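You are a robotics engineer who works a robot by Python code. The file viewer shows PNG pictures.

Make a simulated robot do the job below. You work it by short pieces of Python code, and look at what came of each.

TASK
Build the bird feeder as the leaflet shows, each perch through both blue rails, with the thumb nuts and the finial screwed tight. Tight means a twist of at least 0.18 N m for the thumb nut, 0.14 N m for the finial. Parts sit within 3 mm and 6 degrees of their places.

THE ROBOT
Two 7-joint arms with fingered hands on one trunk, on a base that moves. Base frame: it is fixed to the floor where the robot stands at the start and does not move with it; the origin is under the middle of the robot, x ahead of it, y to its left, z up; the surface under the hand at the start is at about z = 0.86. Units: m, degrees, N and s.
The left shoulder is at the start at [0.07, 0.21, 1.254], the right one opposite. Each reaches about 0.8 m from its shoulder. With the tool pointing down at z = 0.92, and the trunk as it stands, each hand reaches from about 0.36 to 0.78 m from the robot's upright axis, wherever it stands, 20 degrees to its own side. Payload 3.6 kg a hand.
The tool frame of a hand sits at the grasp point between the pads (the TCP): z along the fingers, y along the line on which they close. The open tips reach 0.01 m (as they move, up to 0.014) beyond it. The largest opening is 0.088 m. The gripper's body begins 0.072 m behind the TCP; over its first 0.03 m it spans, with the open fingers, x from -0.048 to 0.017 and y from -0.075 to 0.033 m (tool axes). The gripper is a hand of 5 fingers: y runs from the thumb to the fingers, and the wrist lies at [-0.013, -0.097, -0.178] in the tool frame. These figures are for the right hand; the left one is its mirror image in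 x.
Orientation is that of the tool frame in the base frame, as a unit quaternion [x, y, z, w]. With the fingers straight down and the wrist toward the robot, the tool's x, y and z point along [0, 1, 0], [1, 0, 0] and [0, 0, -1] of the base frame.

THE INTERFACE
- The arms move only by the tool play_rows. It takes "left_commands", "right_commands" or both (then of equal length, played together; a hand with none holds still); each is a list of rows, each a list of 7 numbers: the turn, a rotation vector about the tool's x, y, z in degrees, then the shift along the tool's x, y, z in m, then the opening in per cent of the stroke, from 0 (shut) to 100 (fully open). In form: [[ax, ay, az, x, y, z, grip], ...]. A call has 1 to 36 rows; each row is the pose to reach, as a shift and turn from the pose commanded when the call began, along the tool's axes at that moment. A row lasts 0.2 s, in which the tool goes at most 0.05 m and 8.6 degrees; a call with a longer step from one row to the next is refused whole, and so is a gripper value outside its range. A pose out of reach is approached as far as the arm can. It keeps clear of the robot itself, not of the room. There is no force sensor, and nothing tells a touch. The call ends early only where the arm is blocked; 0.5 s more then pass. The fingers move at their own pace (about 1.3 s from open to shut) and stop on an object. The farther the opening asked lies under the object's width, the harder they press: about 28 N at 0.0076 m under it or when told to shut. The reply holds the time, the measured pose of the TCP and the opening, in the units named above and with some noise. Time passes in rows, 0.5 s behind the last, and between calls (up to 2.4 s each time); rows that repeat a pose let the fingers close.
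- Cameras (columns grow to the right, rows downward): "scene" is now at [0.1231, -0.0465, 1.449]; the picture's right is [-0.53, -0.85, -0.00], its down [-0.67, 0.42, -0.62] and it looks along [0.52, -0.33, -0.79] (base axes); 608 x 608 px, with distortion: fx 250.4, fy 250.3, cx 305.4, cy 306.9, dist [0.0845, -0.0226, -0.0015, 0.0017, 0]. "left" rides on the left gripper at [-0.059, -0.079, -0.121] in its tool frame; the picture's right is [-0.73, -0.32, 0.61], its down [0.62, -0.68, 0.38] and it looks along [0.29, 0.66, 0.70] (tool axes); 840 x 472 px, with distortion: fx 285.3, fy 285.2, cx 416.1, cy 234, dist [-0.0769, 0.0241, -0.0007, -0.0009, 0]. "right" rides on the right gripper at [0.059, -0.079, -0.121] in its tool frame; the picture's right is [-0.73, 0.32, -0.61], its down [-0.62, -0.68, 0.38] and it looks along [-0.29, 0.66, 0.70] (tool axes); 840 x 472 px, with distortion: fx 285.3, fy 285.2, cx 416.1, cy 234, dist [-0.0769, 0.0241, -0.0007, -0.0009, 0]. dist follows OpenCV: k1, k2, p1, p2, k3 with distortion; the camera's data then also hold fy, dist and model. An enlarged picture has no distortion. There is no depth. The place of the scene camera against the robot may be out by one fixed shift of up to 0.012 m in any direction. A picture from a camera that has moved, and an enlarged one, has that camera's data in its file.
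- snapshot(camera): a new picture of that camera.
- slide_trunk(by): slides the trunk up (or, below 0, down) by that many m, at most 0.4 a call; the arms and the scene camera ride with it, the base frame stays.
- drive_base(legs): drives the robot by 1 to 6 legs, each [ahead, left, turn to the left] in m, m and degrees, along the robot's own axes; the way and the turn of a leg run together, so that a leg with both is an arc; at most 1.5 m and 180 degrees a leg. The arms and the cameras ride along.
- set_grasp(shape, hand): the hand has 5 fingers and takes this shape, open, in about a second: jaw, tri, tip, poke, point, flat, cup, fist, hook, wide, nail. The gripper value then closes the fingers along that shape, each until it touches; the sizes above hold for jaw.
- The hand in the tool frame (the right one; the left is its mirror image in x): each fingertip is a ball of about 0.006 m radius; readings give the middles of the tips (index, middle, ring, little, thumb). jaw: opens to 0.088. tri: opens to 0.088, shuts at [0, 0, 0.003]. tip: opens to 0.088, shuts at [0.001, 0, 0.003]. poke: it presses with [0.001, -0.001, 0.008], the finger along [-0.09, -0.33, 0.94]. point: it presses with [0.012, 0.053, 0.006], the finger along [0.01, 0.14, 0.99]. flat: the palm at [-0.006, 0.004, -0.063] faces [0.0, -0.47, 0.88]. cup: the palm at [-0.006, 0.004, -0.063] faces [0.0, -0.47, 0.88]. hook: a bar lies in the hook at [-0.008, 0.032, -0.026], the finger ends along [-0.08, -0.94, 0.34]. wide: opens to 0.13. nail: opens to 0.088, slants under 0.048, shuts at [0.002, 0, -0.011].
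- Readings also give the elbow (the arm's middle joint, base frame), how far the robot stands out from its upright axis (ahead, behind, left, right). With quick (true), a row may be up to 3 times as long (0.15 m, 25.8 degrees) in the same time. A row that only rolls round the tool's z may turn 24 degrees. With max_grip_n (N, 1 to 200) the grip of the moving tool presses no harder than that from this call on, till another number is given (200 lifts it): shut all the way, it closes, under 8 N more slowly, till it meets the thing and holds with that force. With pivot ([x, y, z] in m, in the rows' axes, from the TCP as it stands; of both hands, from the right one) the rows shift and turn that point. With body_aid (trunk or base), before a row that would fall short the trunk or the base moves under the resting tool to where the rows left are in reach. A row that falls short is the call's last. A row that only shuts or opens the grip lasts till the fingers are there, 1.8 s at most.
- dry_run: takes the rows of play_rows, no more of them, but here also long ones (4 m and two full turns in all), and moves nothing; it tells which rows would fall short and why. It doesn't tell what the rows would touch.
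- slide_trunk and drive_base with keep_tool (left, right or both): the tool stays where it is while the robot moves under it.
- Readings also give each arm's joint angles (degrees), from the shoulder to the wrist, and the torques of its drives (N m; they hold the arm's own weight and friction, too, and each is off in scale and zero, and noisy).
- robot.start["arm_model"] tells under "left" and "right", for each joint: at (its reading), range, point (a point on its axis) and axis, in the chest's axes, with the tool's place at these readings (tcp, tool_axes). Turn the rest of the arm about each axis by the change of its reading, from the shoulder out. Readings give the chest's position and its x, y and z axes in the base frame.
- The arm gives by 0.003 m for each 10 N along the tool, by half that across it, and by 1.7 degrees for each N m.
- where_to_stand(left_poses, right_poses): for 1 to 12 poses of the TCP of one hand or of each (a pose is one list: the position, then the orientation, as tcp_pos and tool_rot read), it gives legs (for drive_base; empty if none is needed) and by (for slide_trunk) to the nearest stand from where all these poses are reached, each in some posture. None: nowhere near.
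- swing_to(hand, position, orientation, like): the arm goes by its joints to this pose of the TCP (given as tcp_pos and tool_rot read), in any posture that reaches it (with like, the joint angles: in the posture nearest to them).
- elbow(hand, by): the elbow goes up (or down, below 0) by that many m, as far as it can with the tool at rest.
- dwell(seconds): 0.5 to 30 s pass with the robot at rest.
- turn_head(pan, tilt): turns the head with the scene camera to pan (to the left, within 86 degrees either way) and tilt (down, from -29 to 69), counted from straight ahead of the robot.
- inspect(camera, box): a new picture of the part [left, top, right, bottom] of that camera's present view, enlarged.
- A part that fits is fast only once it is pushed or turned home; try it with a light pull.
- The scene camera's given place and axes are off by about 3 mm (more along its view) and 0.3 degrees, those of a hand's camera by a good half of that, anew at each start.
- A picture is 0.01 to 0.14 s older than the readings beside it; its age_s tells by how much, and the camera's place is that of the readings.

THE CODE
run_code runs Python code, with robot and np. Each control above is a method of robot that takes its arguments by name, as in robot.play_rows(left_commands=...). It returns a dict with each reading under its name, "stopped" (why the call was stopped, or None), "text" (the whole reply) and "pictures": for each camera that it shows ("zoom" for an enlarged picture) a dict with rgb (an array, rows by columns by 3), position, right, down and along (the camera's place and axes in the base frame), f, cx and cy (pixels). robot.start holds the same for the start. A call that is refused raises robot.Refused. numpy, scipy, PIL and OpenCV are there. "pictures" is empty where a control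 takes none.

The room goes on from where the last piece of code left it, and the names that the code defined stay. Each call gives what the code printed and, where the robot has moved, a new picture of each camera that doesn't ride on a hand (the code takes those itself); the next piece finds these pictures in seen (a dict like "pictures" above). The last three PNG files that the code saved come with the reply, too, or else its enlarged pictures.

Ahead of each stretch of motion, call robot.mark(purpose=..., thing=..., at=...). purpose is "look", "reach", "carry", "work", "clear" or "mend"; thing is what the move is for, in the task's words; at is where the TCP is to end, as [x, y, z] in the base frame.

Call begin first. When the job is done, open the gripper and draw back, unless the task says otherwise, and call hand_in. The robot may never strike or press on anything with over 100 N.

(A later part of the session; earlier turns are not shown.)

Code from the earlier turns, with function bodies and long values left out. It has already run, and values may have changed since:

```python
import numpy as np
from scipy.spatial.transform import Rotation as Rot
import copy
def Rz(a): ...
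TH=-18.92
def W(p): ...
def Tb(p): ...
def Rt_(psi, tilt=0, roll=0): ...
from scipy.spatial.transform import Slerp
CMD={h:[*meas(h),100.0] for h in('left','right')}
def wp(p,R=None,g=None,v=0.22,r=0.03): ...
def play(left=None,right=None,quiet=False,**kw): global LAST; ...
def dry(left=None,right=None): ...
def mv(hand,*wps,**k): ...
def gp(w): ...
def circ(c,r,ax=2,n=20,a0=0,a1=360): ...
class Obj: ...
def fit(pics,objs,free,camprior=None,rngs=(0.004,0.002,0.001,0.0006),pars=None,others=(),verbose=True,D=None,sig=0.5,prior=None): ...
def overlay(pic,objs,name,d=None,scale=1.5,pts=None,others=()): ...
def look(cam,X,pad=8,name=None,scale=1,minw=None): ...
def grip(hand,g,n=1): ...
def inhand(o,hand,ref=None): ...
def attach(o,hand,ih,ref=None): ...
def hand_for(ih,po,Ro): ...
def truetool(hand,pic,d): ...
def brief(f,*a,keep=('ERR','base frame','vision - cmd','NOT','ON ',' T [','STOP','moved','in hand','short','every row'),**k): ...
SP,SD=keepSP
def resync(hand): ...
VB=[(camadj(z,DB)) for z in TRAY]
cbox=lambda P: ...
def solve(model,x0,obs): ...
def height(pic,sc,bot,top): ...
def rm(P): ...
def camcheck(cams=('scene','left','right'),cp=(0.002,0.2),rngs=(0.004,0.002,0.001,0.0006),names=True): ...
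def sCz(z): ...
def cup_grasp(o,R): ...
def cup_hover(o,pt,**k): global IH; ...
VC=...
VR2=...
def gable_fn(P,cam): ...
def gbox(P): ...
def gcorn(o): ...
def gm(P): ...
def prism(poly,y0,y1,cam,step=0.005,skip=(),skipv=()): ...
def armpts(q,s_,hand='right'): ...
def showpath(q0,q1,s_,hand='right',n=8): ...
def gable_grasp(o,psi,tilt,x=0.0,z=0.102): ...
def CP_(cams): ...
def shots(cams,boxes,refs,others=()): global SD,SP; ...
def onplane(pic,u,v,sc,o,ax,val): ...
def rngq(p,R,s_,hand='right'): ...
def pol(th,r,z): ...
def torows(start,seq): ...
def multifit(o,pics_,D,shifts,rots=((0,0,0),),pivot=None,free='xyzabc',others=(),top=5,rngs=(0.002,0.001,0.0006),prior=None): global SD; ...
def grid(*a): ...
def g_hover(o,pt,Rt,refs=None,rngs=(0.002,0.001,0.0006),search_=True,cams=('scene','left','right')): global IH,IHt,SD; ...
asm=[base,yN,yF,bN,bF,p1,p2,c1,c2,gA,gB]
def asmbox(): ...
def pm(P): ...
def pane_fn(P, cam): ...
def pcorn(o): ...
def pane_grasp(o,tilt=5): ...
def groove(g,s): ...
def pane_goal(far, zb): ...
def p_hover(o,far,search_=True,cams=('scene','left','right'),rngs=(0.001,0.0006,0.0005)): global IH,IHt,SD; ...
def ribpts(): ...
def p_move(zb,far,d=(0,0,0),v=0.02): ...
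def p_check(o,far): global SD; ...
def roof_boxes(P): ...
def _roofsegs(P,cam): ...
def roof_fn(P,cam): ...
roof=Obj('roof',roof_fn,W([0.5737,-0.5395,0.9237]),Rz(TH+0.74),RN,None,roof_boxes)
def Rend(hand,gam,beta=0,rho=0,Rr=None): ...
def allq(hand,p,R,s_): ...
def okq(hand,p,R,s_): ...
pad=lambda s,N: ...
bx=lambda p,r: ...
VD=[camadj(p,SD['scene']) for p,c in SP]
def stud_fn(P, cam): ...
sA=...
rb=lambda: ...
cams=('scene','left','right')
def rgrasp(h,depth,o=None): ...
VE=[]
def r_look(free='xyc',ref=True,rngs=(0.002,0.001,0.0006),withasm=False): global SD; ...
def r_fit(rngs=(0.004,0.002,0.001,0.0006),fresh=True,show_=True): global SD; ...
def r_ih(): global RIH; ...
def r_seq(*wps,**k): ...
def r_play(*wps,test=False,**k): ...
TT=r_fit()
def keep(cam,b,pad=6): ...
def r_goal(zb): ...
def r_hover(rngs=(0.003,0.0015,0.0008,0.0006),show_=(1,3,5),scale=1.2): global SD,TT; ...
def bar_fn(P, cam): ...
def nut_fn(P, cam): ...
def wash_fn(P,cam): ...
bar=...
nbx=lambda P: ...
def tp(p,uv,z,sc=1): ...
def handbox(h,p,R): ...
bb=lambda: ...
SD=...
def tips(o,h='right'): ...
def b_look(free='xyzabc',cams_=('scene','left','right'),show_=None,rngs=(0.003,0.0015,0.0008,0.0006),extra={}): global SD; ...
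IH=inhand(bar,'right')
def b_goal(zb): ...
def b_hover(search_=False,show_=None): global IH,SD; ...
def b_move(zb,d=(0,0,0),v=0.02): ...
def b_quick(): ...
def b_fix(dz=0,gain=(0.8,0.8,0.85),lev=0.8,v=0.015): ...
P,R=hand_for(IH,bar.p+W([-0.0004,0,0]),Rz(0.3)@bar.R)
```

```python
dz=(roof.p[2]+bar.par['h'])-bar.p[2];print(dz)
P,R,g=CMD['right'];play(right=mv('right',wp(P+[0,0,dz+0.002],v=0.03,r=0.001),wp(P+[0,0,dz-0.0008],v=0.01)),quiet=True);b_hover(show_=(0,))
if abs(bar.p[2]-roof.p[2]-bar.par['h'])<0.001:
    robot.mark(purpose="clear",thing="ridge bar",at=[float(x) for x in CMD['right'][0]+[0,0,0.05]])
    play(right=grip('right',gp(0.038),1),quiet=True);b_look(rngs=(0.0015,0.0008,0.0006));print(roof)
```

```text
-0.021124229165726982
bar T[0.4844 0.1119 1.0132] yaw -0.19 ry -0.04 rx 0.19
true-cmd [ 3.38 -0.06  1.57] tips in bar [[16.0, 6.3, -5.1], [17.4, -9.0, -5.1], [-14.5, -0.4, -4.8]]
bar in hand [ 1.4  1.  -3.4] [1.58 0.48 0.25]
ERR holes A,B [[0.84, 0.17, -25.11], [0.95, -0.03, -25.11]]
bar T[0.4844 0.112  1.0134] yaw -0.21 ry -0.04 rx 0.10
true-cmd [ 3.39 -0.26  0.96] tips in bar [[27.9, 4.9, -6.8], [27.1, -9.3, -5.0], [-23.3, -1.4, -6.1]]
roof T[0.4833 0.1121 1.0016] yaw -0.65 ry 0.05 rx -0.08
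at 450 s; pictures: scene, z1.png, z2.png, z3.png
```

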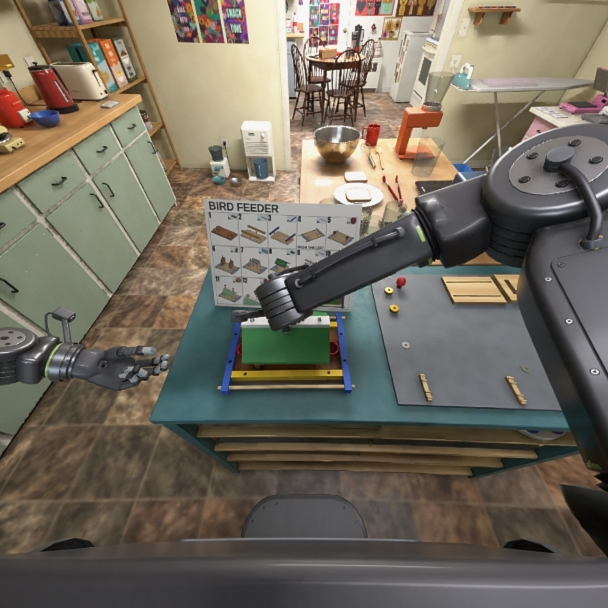

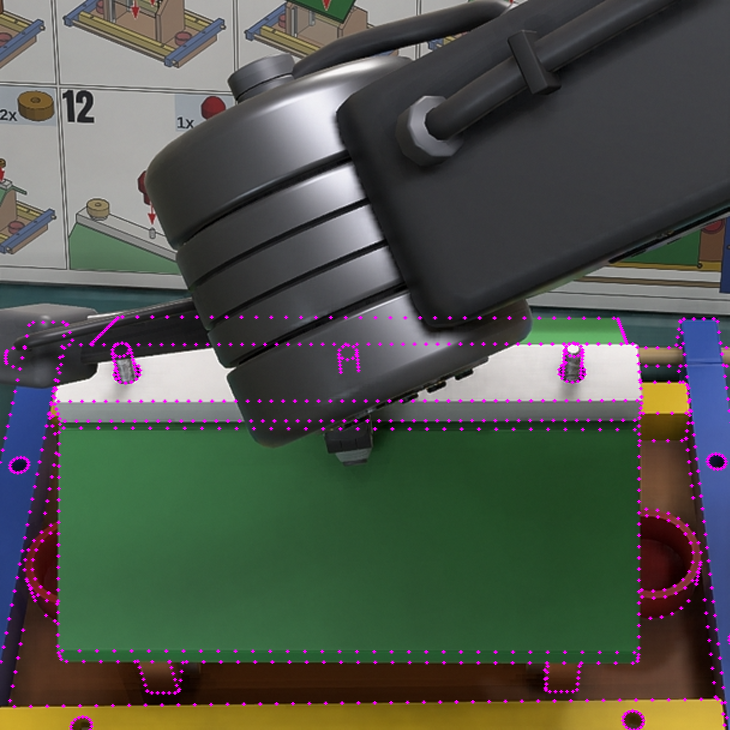

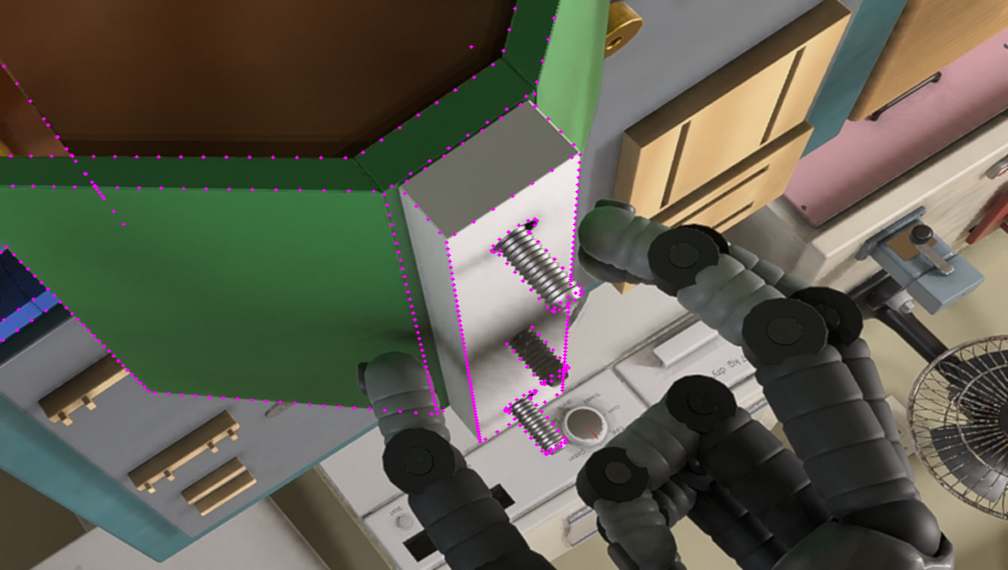

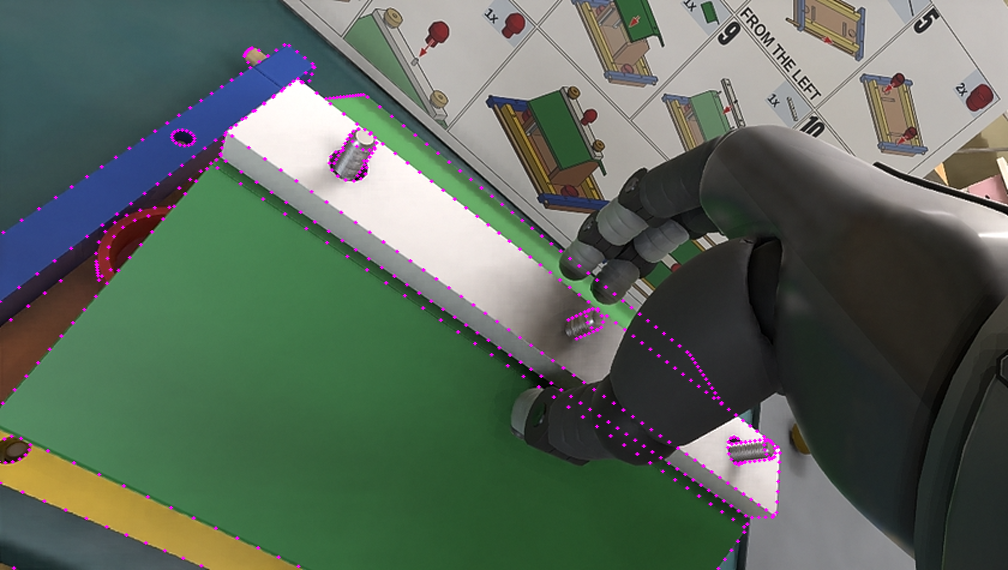

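```python
asm.append(bar);bar.par['L']=0.012
wbx=lambda P:[([-.007,-.007,-P['h']],[.007,.007,-P['h']/2])]
def wash_fn(P,cam):
    a=np.degrees(np.arctan2(cam[1],cam[0]));up=cam[2]>0;z0,z1=(0,-P['h']) if up else (-P['h'],0)
    return [circ([0,0,z0],P['r'],n=28,a0=a+1,a1=a+361),circ([0,0,z0],P['ri'],n=14,a0=a+1,a1=a+361),circ([0,0,z1],P['r'],n=9,a0=a-50,a1=a+62)]
w1=Obj('wash1',wash_fn,W([0.5054,-0.204,0.8715]),Rz(TH),dict(r=0.0105,ri=0.0038,h=0.0018),None,wbx)
w2=Obj('wash2',wash_fn,W([0.4397,-0.4736,0.8715]),Rz(TH),dict(r=0.0105,ri=0.0038,h=0.0018),None,wbx)
N1=keep('scene',bx(w1.p,0.02));N2=keep('scene',bx(w2.p,0.02))
PV=[(N1,'a'),(N2,'a'),(VE[1],'b'),(VE[2],'b'),(VD[3],'c'),(VR2[4],'d')];cpv={g:(0.001,0.1) for p,g in PV}
D=fit(PV,[w1,w2],{w1:'xy',w2:'xy'},cpv,rngs=(0.003,0.002,0.001),verbose=False)
D=fit(PV,[w1,w2],{w1:'xyz',w2:'xyz'},cpv,D=D,rngs=(0.001,0.0006,0.0004),pars={w1:['r','ri','h'],w2:['r','ri','h']})
for j,i in enumerate((0,1,5)): overlay(PV[i][0],[w1,w2],f'z{j+1}.png',D[PV[i][1]],scale=1.2)
```

```text
a wash1 51 / 51 med px 0.11;   a wash2 51 / 51 med px 0.15;   b wash1 51 / 51 med px 0.09;   b wash2 51 / 51 med px 0.41;   c wash1 51 / 51 med px 0.12;   d wash2 51 / 51 med px 0.13;
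wash1 T[ 0.5058 -0.2041  0.8768] yaw 0.00 ry 0.00 rx 0.00 {'r': np.float64(0.00995), 'ri': np.float64(0.00354), 'h': np.float64(0.00198)}
wash2 T[ 0.4399 -0.4728  0.8777] yaw 0.00 ry 0.00 rx 0.00 {'r': np.float64(0.01004), 'ri': np.float64(0.00359), 'h': np.float64(-3e-05)}
  cam a [-0.38  0.96  2.47] [-0.191 -0.147  0.032]
  cam b [0.38 0.41 1.55] [ 0.057 -0.171  0.027]
  cam c [ 0.55 -0.05  1.13] [-0.01  -0.163 -0.001]
  cam d [-0.54 -1.32  7.93] [ 0.005 -0.049 -0.008]
  sd [0.31 0.26 0.44 0.28 0.25 0.45 0.01 0.02 0.05 0.02 0.01 0.04]
at 450 s; pictures: z1.png, z2.png, z3.png
```

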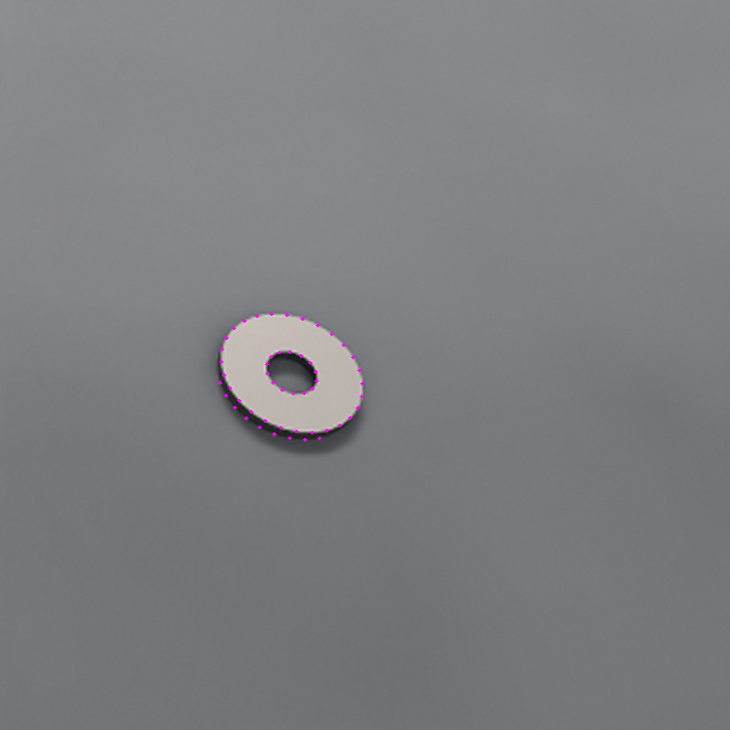

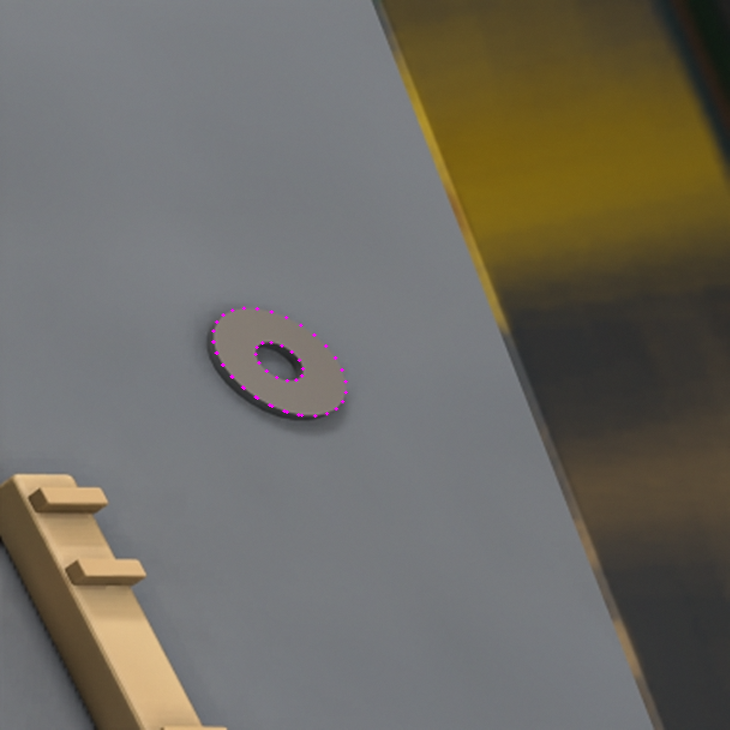

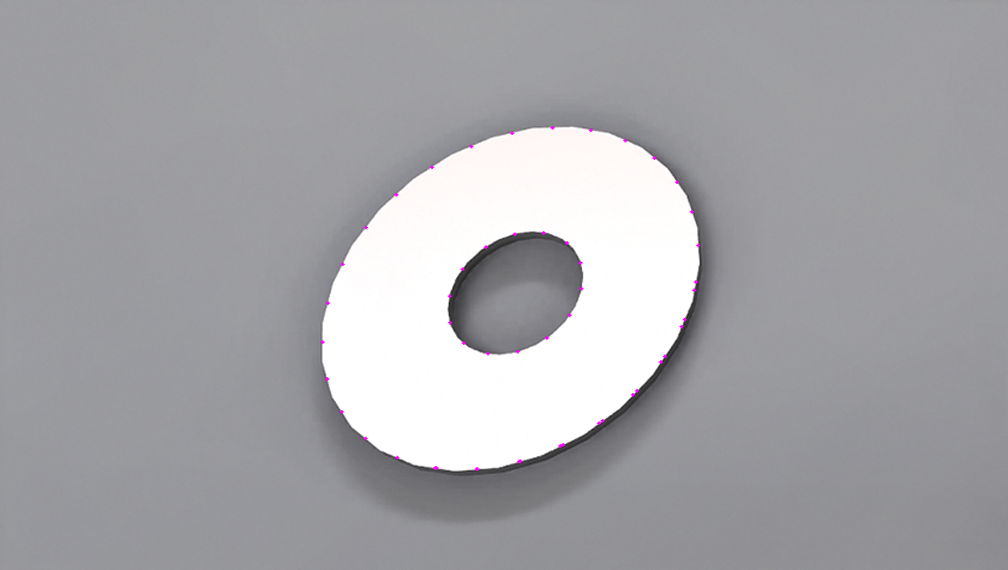

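```python
def refit_w(o,PV,z0):
    o.par=dict(r=0.010,ri=0.0036,h=0.0018);cs=[]
    for p,g in PV:
        q=copy.copy(o);q.p=o.p.copy();q.p[2]=z0
        try: fit([(p,g)],[q],{q:'xy'},rngs=(0.005,0.003,0.0015,0.0008),verbose=False)
        except Exception as e: continue
        cs.append((np.array(p['position']),q.p.copy()));print(g,Tb(p['position']).round(3),Tb(q.p))
    A=np.zeros((3,3));b=np.zeros(3)
    for c,x in cs:
        d=(x-c)/np.linalg.norm(x-c);M=np.eye(3)-np.outer(d,d);A+=M;b+=M@c
    X=np.linalg.solve(A,b);print('tri',Tb(X),[round(np.linalg.norm(np.cross(X-c,(x-c)/np.linalg.norm(x-c)))*1000,2) for c,x in cs]);return X
w1.p=W([0.5054,-0.204,0.8715]);w2.p=W([0.4397,-0.4736,0.8715])
X1=refit_w(w1,[(N1,'a'),(VE[1],'b'),(VD[3],'c'),(VC[4],'e')],0.8715)
X2=refit_w(w2,[(N2,'a'),(VE[2],'b'),(VR2[4],'d'),(VB[5],'f')],0.8715)
```

```text
a [0.146 0.072 1.465] [ 0.5051 -0.2037  0.8715]
b [ 0.134 -0.532  1.467] [ 0.5052 -0.204   0.8715]
c [ 0.117 -0.186  1.534] [ 0.5052 -0.204   0.8715]
e [ 0.115 -0.189  1.536] [ 0.5056 -0.2041  0.8715]
tri [ 0.5054 -0.204   0.8713] [np.float64(0.19), np.float64(0.1), np.float64(0.07), np.float64(0.32)]
a [0.146 0.072 1.465] [ 0.439  -0.473   0.8715]
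b [ 0.134 -0.532  1.467] [ 0.4396 -0.4736  0.8715]
d [ 0.398 -0.502  1.063] [ 0.4399 -0.4718  0.8715]
f [0.109 0.222 1.536] [ 0.4404 -0.4735  0.8715]
tri [ 0.4395 -0.4728  0.872 ] [np.float64(0.7), np.float64(0.9), np.float64(0.95), np.float64(0.53)]
at 450 s; pictures: none, as the robot has not moved
```

```python
for o,X in((w1,X1),(w2,X2)): o.p=X.copy();o.p[2]=0.8716;o.par=dict(r=0.010,ri=0.0036,h=0.0019)
resync('right');P,R,g=CMD['right'];Rw=Rt_(35)
s=mv('right',wp(P+[0,0,0.05],v=0.12,r=0.025),wp(W([0.50,-0.12,1.06]),Slerp([0,1],Rot.from_matrix([R,Rw]))(0.7).as_matrix(),r=0.08),wp(w1.p+[0,0,0.035],Rw))
r=dry(right=s)
for p,R_,_ in s: print(Tb(p).round(3),end=' ')
```

```text
every row is in reach
right fingertips at the last pose, as now bent (base frame): [[0.433, -0.342, 0.901], [0.437, -0.355, 0.902], [0.411, -0.377, 0.952], [0.413, -0.387, 0.959], [0.386, -0.363, 0.902]]
[0.487 0.11  1.022] [0.487 0.109 1.045] [0.488 0.091 1.06 ] [0.49  0.052 1.061] [0.493 0.01  1.06 ] [ 0.495 -0.031  1.06 ] [ 0.497 -0.073  1.057] [ 0.5   -0.111  1.042] [ 0.501 -0.142  1.014] [ 0.503 -0.164  0.979] [ 0.504 -0.184  0.943] [ 0.505 -0.199  0.916] [ 0.505 -0.204  0.907]
at 450 s; pictures: scene
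```

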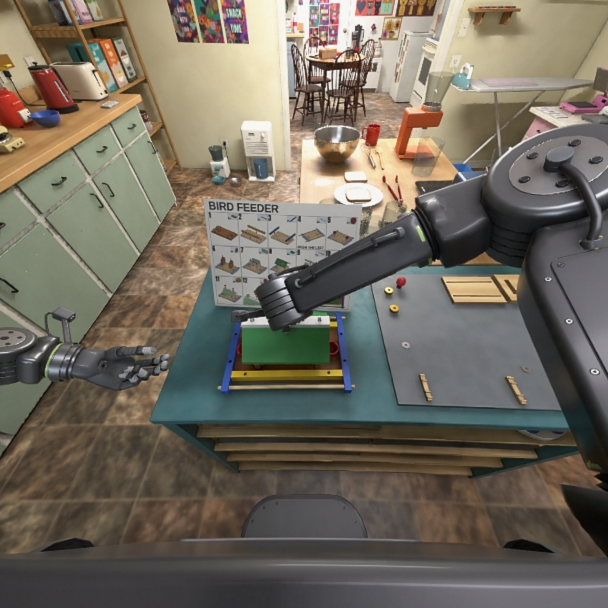

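```python
robot.mark(purpose="reach",thing="washer",at=[float(x) for x in w1.p+[0,0,-0.002]])
r=play(right=s,quiet=True)
LAST=robot.set_grasp(shape='nail',hand='right');CMD['right'][2]=100;print(LAST['right_fingertips'],LAST['right_opening'])
P,R,g=CMD['right']
r=play(right=grip('right',gp(0.031),1));print(LAST['right_fingertips'])
def w_look(o,free='xy',rngs=(0.003,0.0015,0.0008,0.0005),cams_=('scene','right'),box=0.03):
    global SD
    b=bx(o.p,box);shots(cams_,{'scene':[b,asmbox()],'left':[b,asmbox()],'right':[b]},asm)
    SD=fit(SP,[o]+asm,{o:free},CP_(cams_),D=SD,rngs=rngs,verbose=False);print(o)
    for j,c in enumerate(cams_): overlay([p for p,g in SP if g==c][0],[o],f'z{j+1}.png',SD[c],scale=1.2)
    z=[p for p,g in SP if g=='right'][0];p,R=truetool('right',z,SD['right']);TT['right']=(p,R);x=np.array([Tb(q) for q in (p+np.array(LAST['right_fingertips'])@R.T-o.p)])*1000
    print('true-cmd',(Tb(p-CMD['right'][0])*1000).round(2),'tips (T) from',o.name,x.round(1).tolist());return x
x=w_look(w1,box=0.045)
```

```text
[[0.0008, 0.0478, 0.0019], [-0.0068, -0.0033, -0.0355], [-0.0217, -0.0062, -0.0475], [-0.0312, -0.0067, -0.0515], [0.0006, -0.0496, 0.0017]] 0.0871
t 456.3 stopped: None
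  right T [ 0.5025 -0.202   0.9062] err mm [-2.8  2.  -0.4] deg [ 0.15 -0.29 -0.14] open 0.0303 q [90.9, 65.5, -124.6, 104.1, 70.5, -20.4, 14.6] tq [14.26, 0.01, 3.76, 0.3, -0.04, 0.3, 0.01]
[[0.0015, 0.021, -0.0104], [-0.0076, -0.0028, -0.0391], [-0.0217, -0.0062, -0.0475], [-0.0312, -0.0067, -0.0515], [0.0008, -0.0219, -0.0117]]
wash1 T[ 0.505  -0.2036  0.8716] yaw 0.00 ry 0.00 rx 0.00
true-cmd [-2.6   1.31 -1.6 ] tips (T) from wash1 [[14.1, 14.1, 43.9], [-0.4, -6.9, 72.5], [4.8, -20.5, 80.9], [9.8, -28.5, 84.9], [-20.8, -10.9, 45.0]]
at 456 s; pictures: scene, z1.png, z2.png
```

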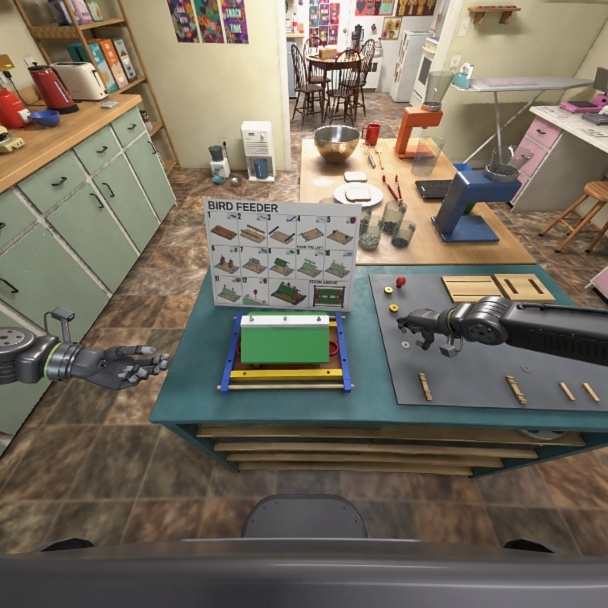

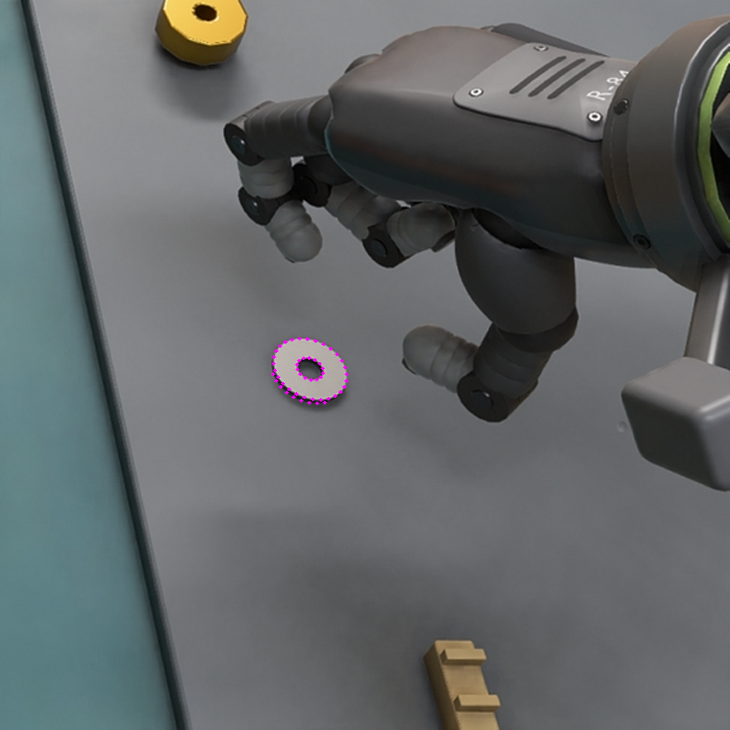

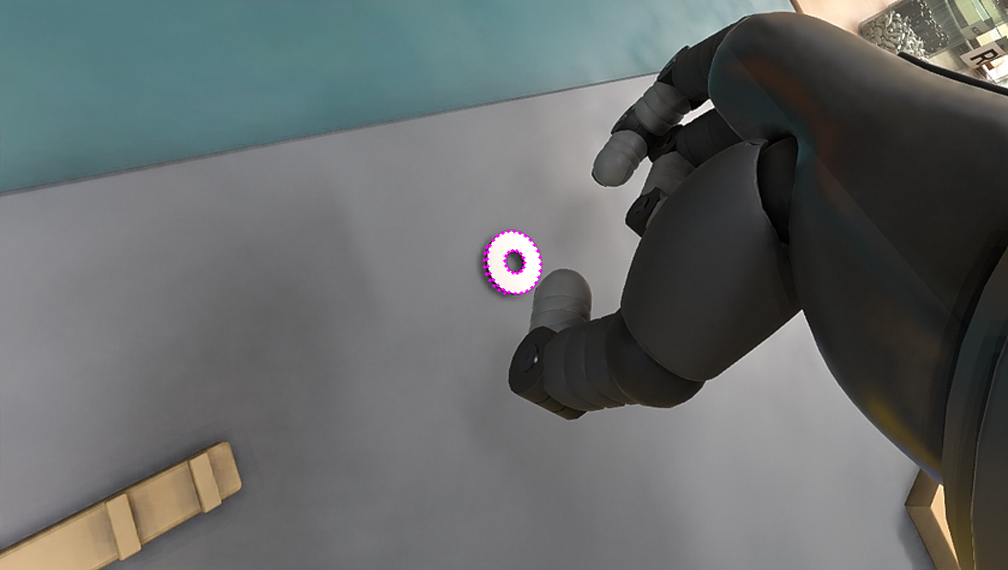

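```python
m=(x[0]+x[4])/2/1000;P,R,g=CMD['right'];d=W([-m[0],-m[1],0]);dz=0.0115-(m[2]+0.0019)
play(right=mv('right',wp(P+d+[0,0,dz*0.6],v=0.07,r=0.005),wp(P+d+[0,0,dz],v=0.05)),quiet=True);x=w_look(w1,box=0.028);tq0=np.array(LAST['right_joint torques']);print(tq0)
```

```text
wash1 T[ 0.5049 -0.2036  0.8716] yaw 0.00 ry 0.00 rx 0.00
true-cmd [-2.85  0.55 -0.58] tips (T) from wash1 [[17.3, 11.8, 10.1], [2.8, -9.3, 38.7], [7.9, -22.5, 45.5], [13.1, -30.9, 51.1], [-17.5, -13.3, 11.2]]
[14.24  0.6   3.9   0.04 -0.04  0.33  0.03]
at 458 s; pictures: scene, z1.png, z2.png
```

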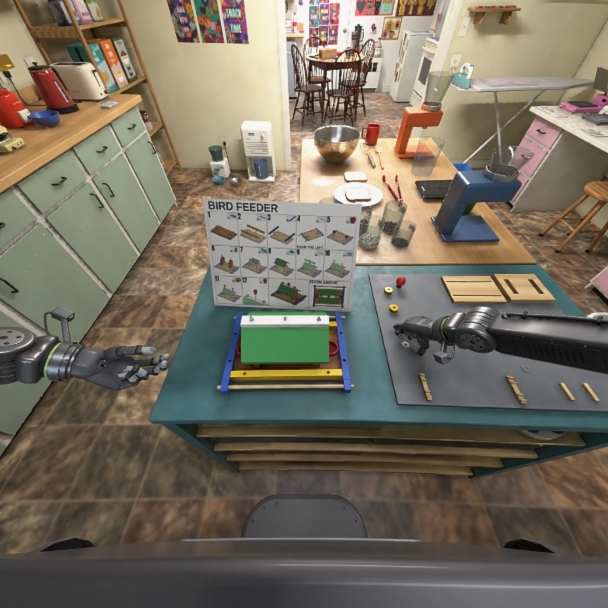

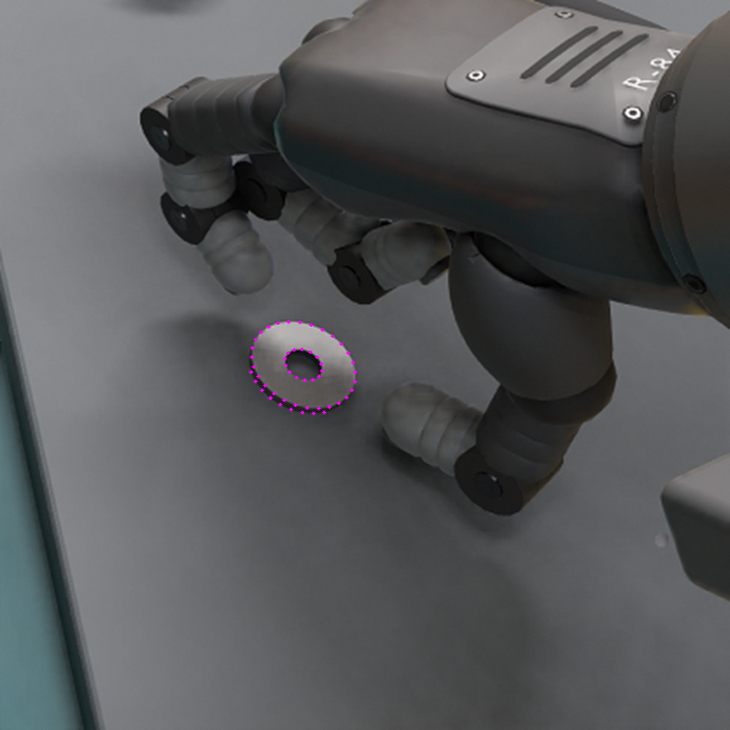

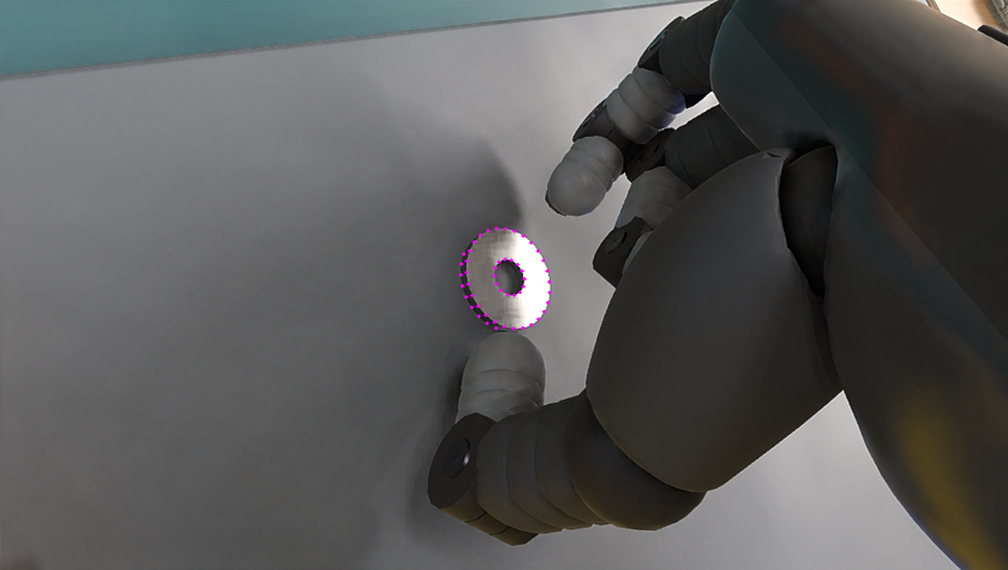

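```python
m=(x[0]+x[4])/2/1000;P,R,g=CMD['right'];d=W([-m[0]*0.7,-m[1]*0.7,0]);dz=0.0048-(m[2]+0.0019)
play(right=mv('right',wp(P+d+[0,0,dz*0.4],v=0.03,r=0.001),wp(P+d+[0,0,dz],v=0.015)),quiet=True);x=w_look(w1,box=0.028);print(np.array(LAST['right_joint torques'])-tq0,LAST['right_fingertips'])
```

```text
wash1 T[ 0.5049 -0.2036  0.8716] yaw 0.00 ry 0.00 rx 0.00
true-cmd [-2.47  0.64  0.91] tips (T) from wash1 [[17.5, 12.6, 4.5], [3.2, -8.7, 32.4], [8.2, -21.9, 39.3], [13.4, -30.4, 44.8], [-17.1, -12.7, 4.9]]
[-1.86 -0.05 -0.95  0.2   0.04 -0.21 -0.11] [[0.0018, 0.021, -0.011], [-0.0076, -0.0028, -0.0391], [-0.0213, -0.0062, -0.046], [-0.0312, -0.0067, -0.0515], [0.0008, -0.0219, -0.0117]]
at 458 s; pictures: scene, z1.png, z2.png
```

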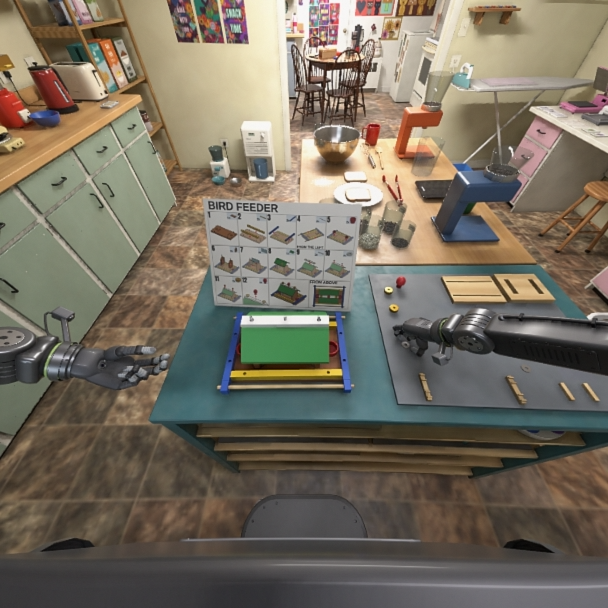

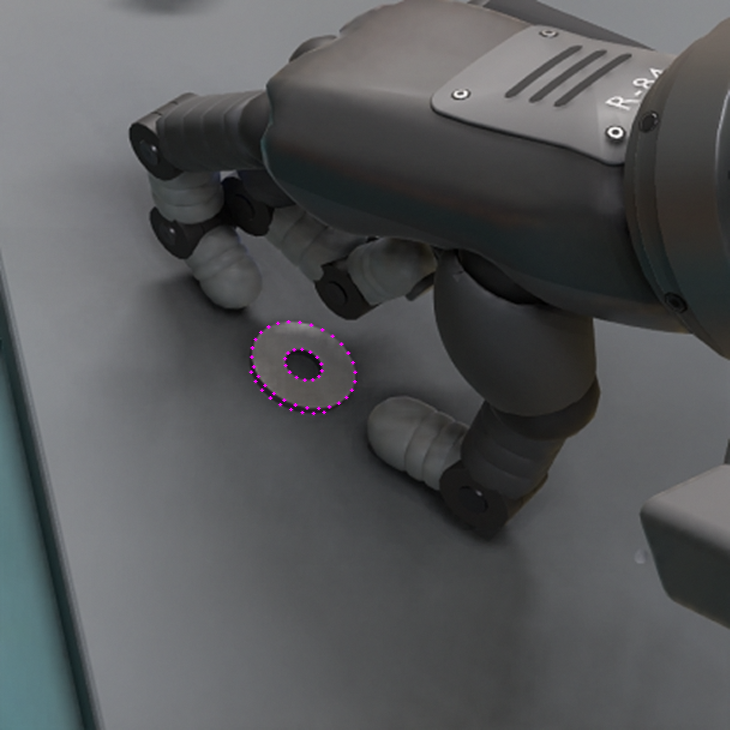

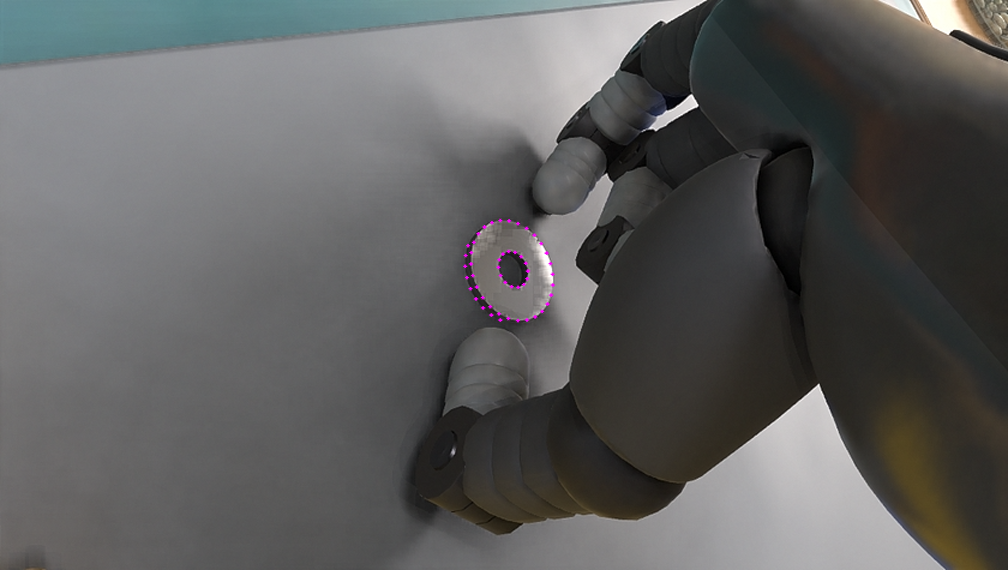

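```python
r=play(right=grip('right',0,1),max_grip_n=5);print(LAST['right_fingertips'],np.array(LAST['right_joint torques'])-tq0)
x=w_look(w1,free='xyzab',box=0.022)
```

```text
t 459.2 stopped: None
  right T [ 0.5074 -0.2039  0.865 ] err mm [-1.4  1.2  1. ] deg [ 0.15 -0.29 -0.14] open 0.0182 q [84.0, 61.6, -123.6, 97.7, 67.6, -15.0, 16.3] tq [11.12, 1.08, 2.52, 0.39, -0.04, -0.11, -0.03]
[[0.0022, 0.0129, -0.0112], [-0.007, -0.0027, -0.0405], [-0.0213, -0.0062, -0.046], [-0.0312, -0.0067, -0.0515], [0.0023, -0.0158, -0.0106]] [-3.12  0.48 -1.38  0.35  0.   -0.44 -0.06]
wash1 T[ 0.5051 -0.204   0.871 ] yaw 0.01 ry 0.15 rx 0.28
true-cmd [-1.52  0.37 -0.01] tips (T) from wash1 [[11.4, 8.4, 4.3], [3.7, -8.1, 33.5], [8.9, -21.9, 39.0], [14.1, -30.3, 44.5], [-12.2, -7.9, 3.5]]
at 459 s; pictures: scene, z1.png, z2.png
```

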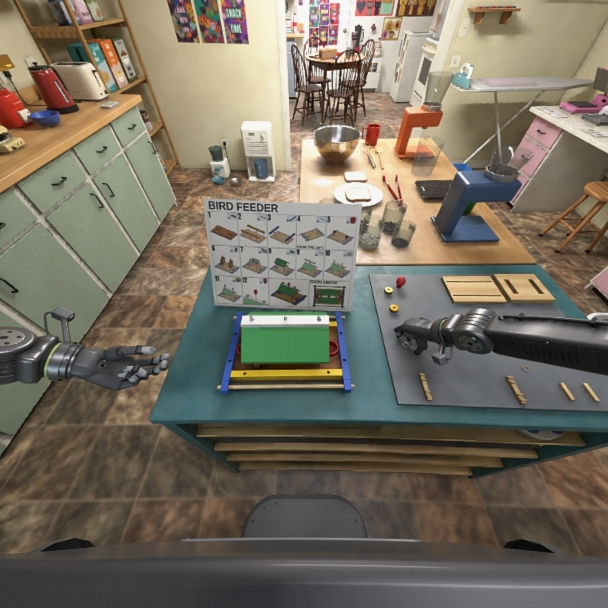

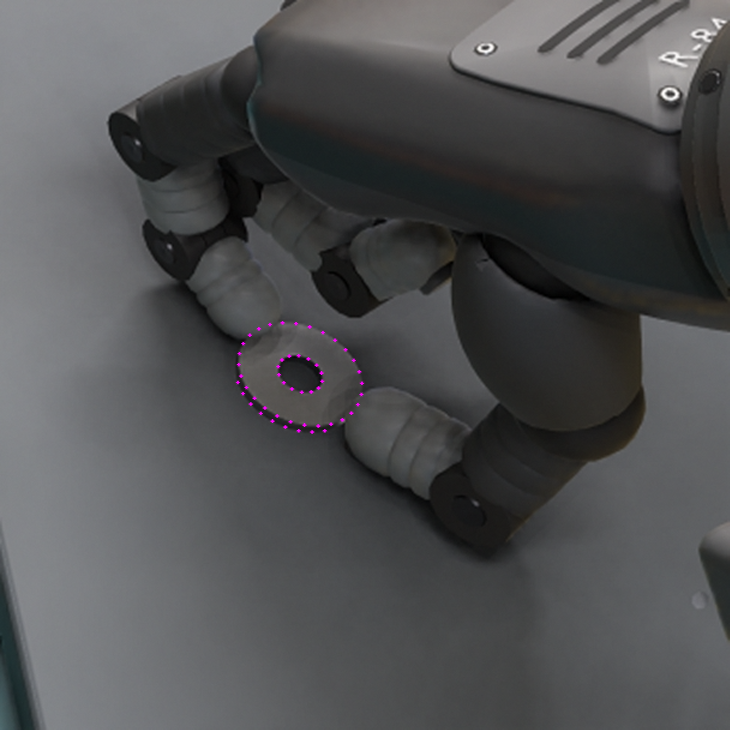

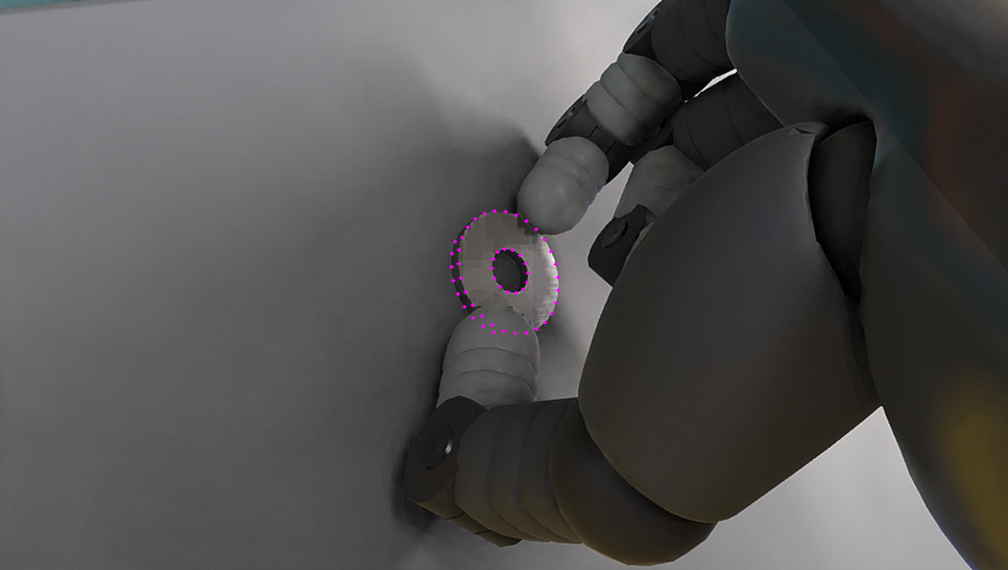

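```python
IH=inhand(w1,'right');IHt=inhand(w1,'right',ref=TT['right'])
robot.mark(purpose="carry",thing="washer",at=[float(x) for x in sA.p+[0,0,-0.018]])
P,R,g=CMD['right'];r=play(right=mv('right',wp(P+[0,0,0.04],v=0.04)));print(LAST['right_fingertips'])
attach(w1,'right',IH);x=w_look(w1,free='xyzab',box=0.022);IH=inhand(w1,'right');IHt=inhand(w1,'right',ref=TT['right'])
```

```text
wash1 in hand [ 3.  -2.4 -7. ] [-34.99   0.15   0.28]
wash1 in hand [ 1.8 -1.3 -7. ] [-34.79   0.49   0.1 ]
t 460.9 stopped: None
  right T [ 0.5085 -0.2036  0.9035] err mm [-0.3  1.4 -0.5] deg [ 0.15 -0.29 -0.14] open 0.0133 q [88.1, 65.4, -121.1, 102.7, 72.6, -21.2, 11.6] tq [14.96, 1.0, 4.0, 0.39, 0.01, 0.26, -0.01]
[[0.0023, 0.011, -0.0097], [-0.0071, -0.002, -0.0484], [-0.0212, -0.0048, -0.0536], [-0.0309, -0.0051, -0.0582], [0.002, -0.0141, -0.0114]]
wash1 T[ 0.5043 -0.2048  0.9084] yaw 0.28 ry -3.32 rx -6.14
true-cmd [-0.59  0.16 -2.19] tips (T) from wash1 [[11.6, 8.0, 3.2], [6.1, -7.2, 41.9], [11.8, -20.4, 47.1], [17.1, -28.6, 51.7], [-8.8, -6.6, 4.8]]
wash1 in hand [ 2.8 -3.5 -4.3] [-34.72  -3.32  -6.14]
wash1 in hand [ 2.4 -3.1 -6.5] [-34.55  -3.04  -6.27]
at 461 s; pictures: scene, z1.png, z2.png
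```

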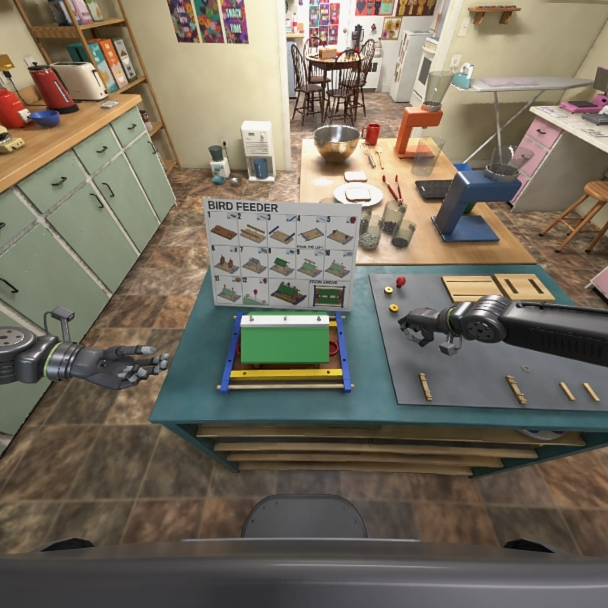

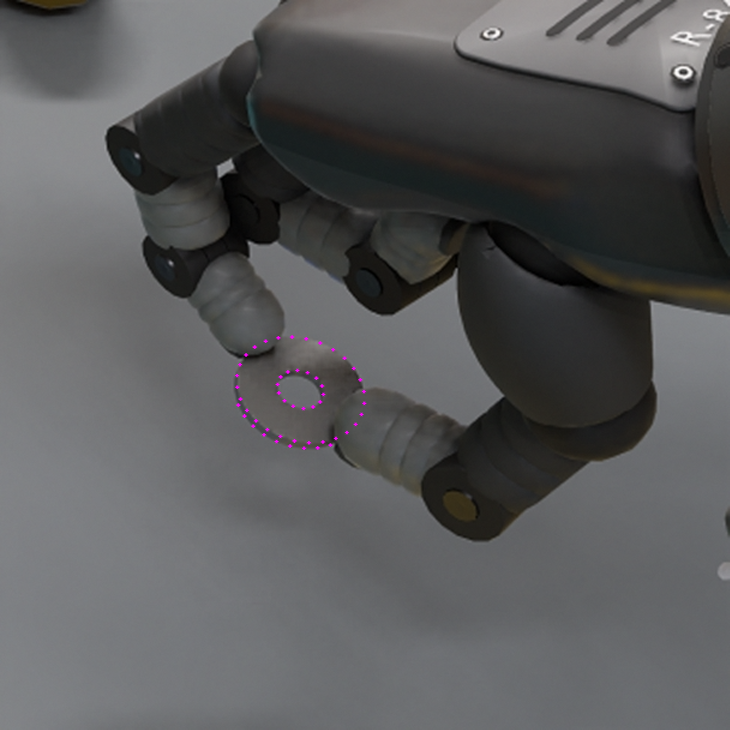

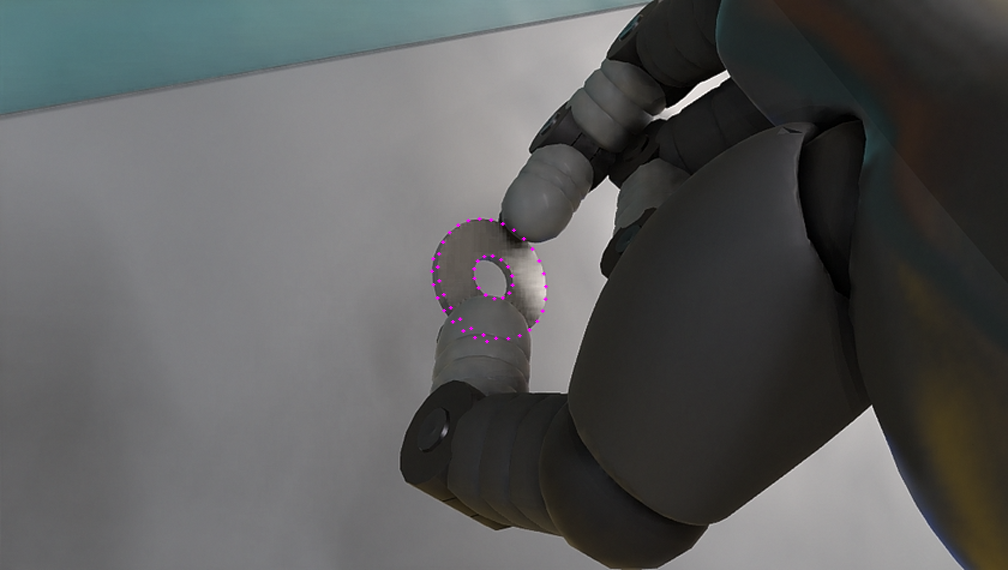

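```python
def level(R):
    n=R[:,2];ax=np.cross(n,[0,0,1]);s=np.linalg.norm(ax);return (Rot.from_rotvec(ax/max(s,1e-9)*np.arcsin(s)).as_matrix()@R)
P,R,g=CMD['right'];Pg,Rh=hand_for(IH,sA.p+[0,0,0.012],level(w1.R))
s=mv('right',wp(W([0.50,-0.16,1.055]),v=0.15,r=0.07),wp(Pg+[0,0,0.02],Rh,v=0.15,r=0.015),wp(Pg,v=0.05),acc=0.35)
r=dry(right=s);print(len(s),[Tb(p).round(3).tolist() for p,_,_ in s[::2]])
if 'every row is in reach' in r['text']: r=play(right=s);print(LAST['right_fingertips'])
def s_look(o,sd,free='xyzab',rngs=(0.002,0.001,0.0006,0.0004),box=0.022,att=True,fitstud=True,multi=False,objs=()):
    global SD,IH,IHt
    if att: attach(o,'right',IH)
    b=np.vstack([bx(o.p,box),bx(sd.p,0.012)]);shots(cams,{c:[b,asmbox()] for c in cams},asm)
    z=[p for p,g in SP if g=='right'][0];tt=truetool('right',z,SD['right']);TT['right']=tt
    if att: attach(o,'right',IHt,ref=tt)
    use=[SP[0],SP[2],SP[4]]
    if multi: brief(multifit,o,use,SD,grid([-0.0015,0,.0015],[-0.0015,0,.0015],[-0.0015,0,0.0015]),grid([-6,0,6],[-6,0,6],[0]),free=free,others=asm,rngs=(0.0015,0.001,0.0006),keep=('scores',))
    SD=fit(SP,[o]+asm+list(objs),{o:free},CP_(cams),D=SD,rngs=rngs,verbose=False,others=[sd]);print(o)
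    for j,(p,c) in enumerate(use): overlay(p,[o,sd]+asm,f'z{j+1}.png',SD[c],scale=1.2)
    tt=truetool('right',z,SD['right']);TT['right']=tt
    if att: IH=inhand(o,'right');IHt=brief(inhand,o,'right',ref=tt,keep=())
    e=Tb(o.w([0,0,-o.par.get('H',o.par.get('h',0))])-sd.p)*1000;print('ERR bottom centre - stud tip',e.round(2),'tilt',np.degrees(np.arccos(o.R[2,2])).round(1),'true-cmd',(Tb(tt[0]-CMD['right'][0])*1000).round(2));return e
e=s_look(w1,sA,multi=True)
```

```text
every row is in reach
right fingertips at the last pose, as now bent (base frame): [[0.53, 0.025, 1.044], [0.521, 0.007, 1.081], [0.522, -0.008, 1.084], [0.525, -0.018, 1.088], [0.506, 0.017, 1.045]]
20 [[0.508, -0.203, 0.912], [0.505, -0.188, 0.961], [0.502, -0.168, 1.016], [0.499, -0.122, 1.051], [0.497, -0.064, 1.055], [0.495, -0.005, 1.055], [0.493, 0.053, 1.055], [0.491, 0.112, 1.055], [0.489, 0.169, 1.055], [0.488, 0.187, 1.041]]
t 465.4 stopped: None
  right T [0.4861 0.1888 1.0338] err mm [-1.9  1.9 -0.8] deg [ 0.13 -0.07  0.13] open 0.0132 q [94.3, 13.6, -103.0, 102.6, 58.4, -52.6, 69.8] tq [18.73, -0.02, 4.28, -0.18, -0.26, 0.18, 0.06]
[[0.0023, 0.011, -0.0097], [-0.0071, -0.002, -0.0484], [-0.0212, -0.0048, -0.0536], [-0.0309, -0.0051, -0.0582], [0.002, -0.0141, -0.0114]]
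wash1 T[0.4831 0.1876 1.0407] yaw 0.85 ry -5.21 rx -5.31 scores [90, 77, 109, 90, 109]
wash1 T[0.4832 0.1876 1.0407] yaw 0.85 ry -5.01 rx -5.33
wash1 in hand [ 4.  -3.5 -5.7] [-33.43  -8.22 -11.56]
ERR bottom centre - stud tip [-0.44  0.66 11.61] tilt 7.3 true-cmd [-1.71  1.09  0.22]
at 465 s; pictures: scene, z1.png, z2.png, z3.png
```

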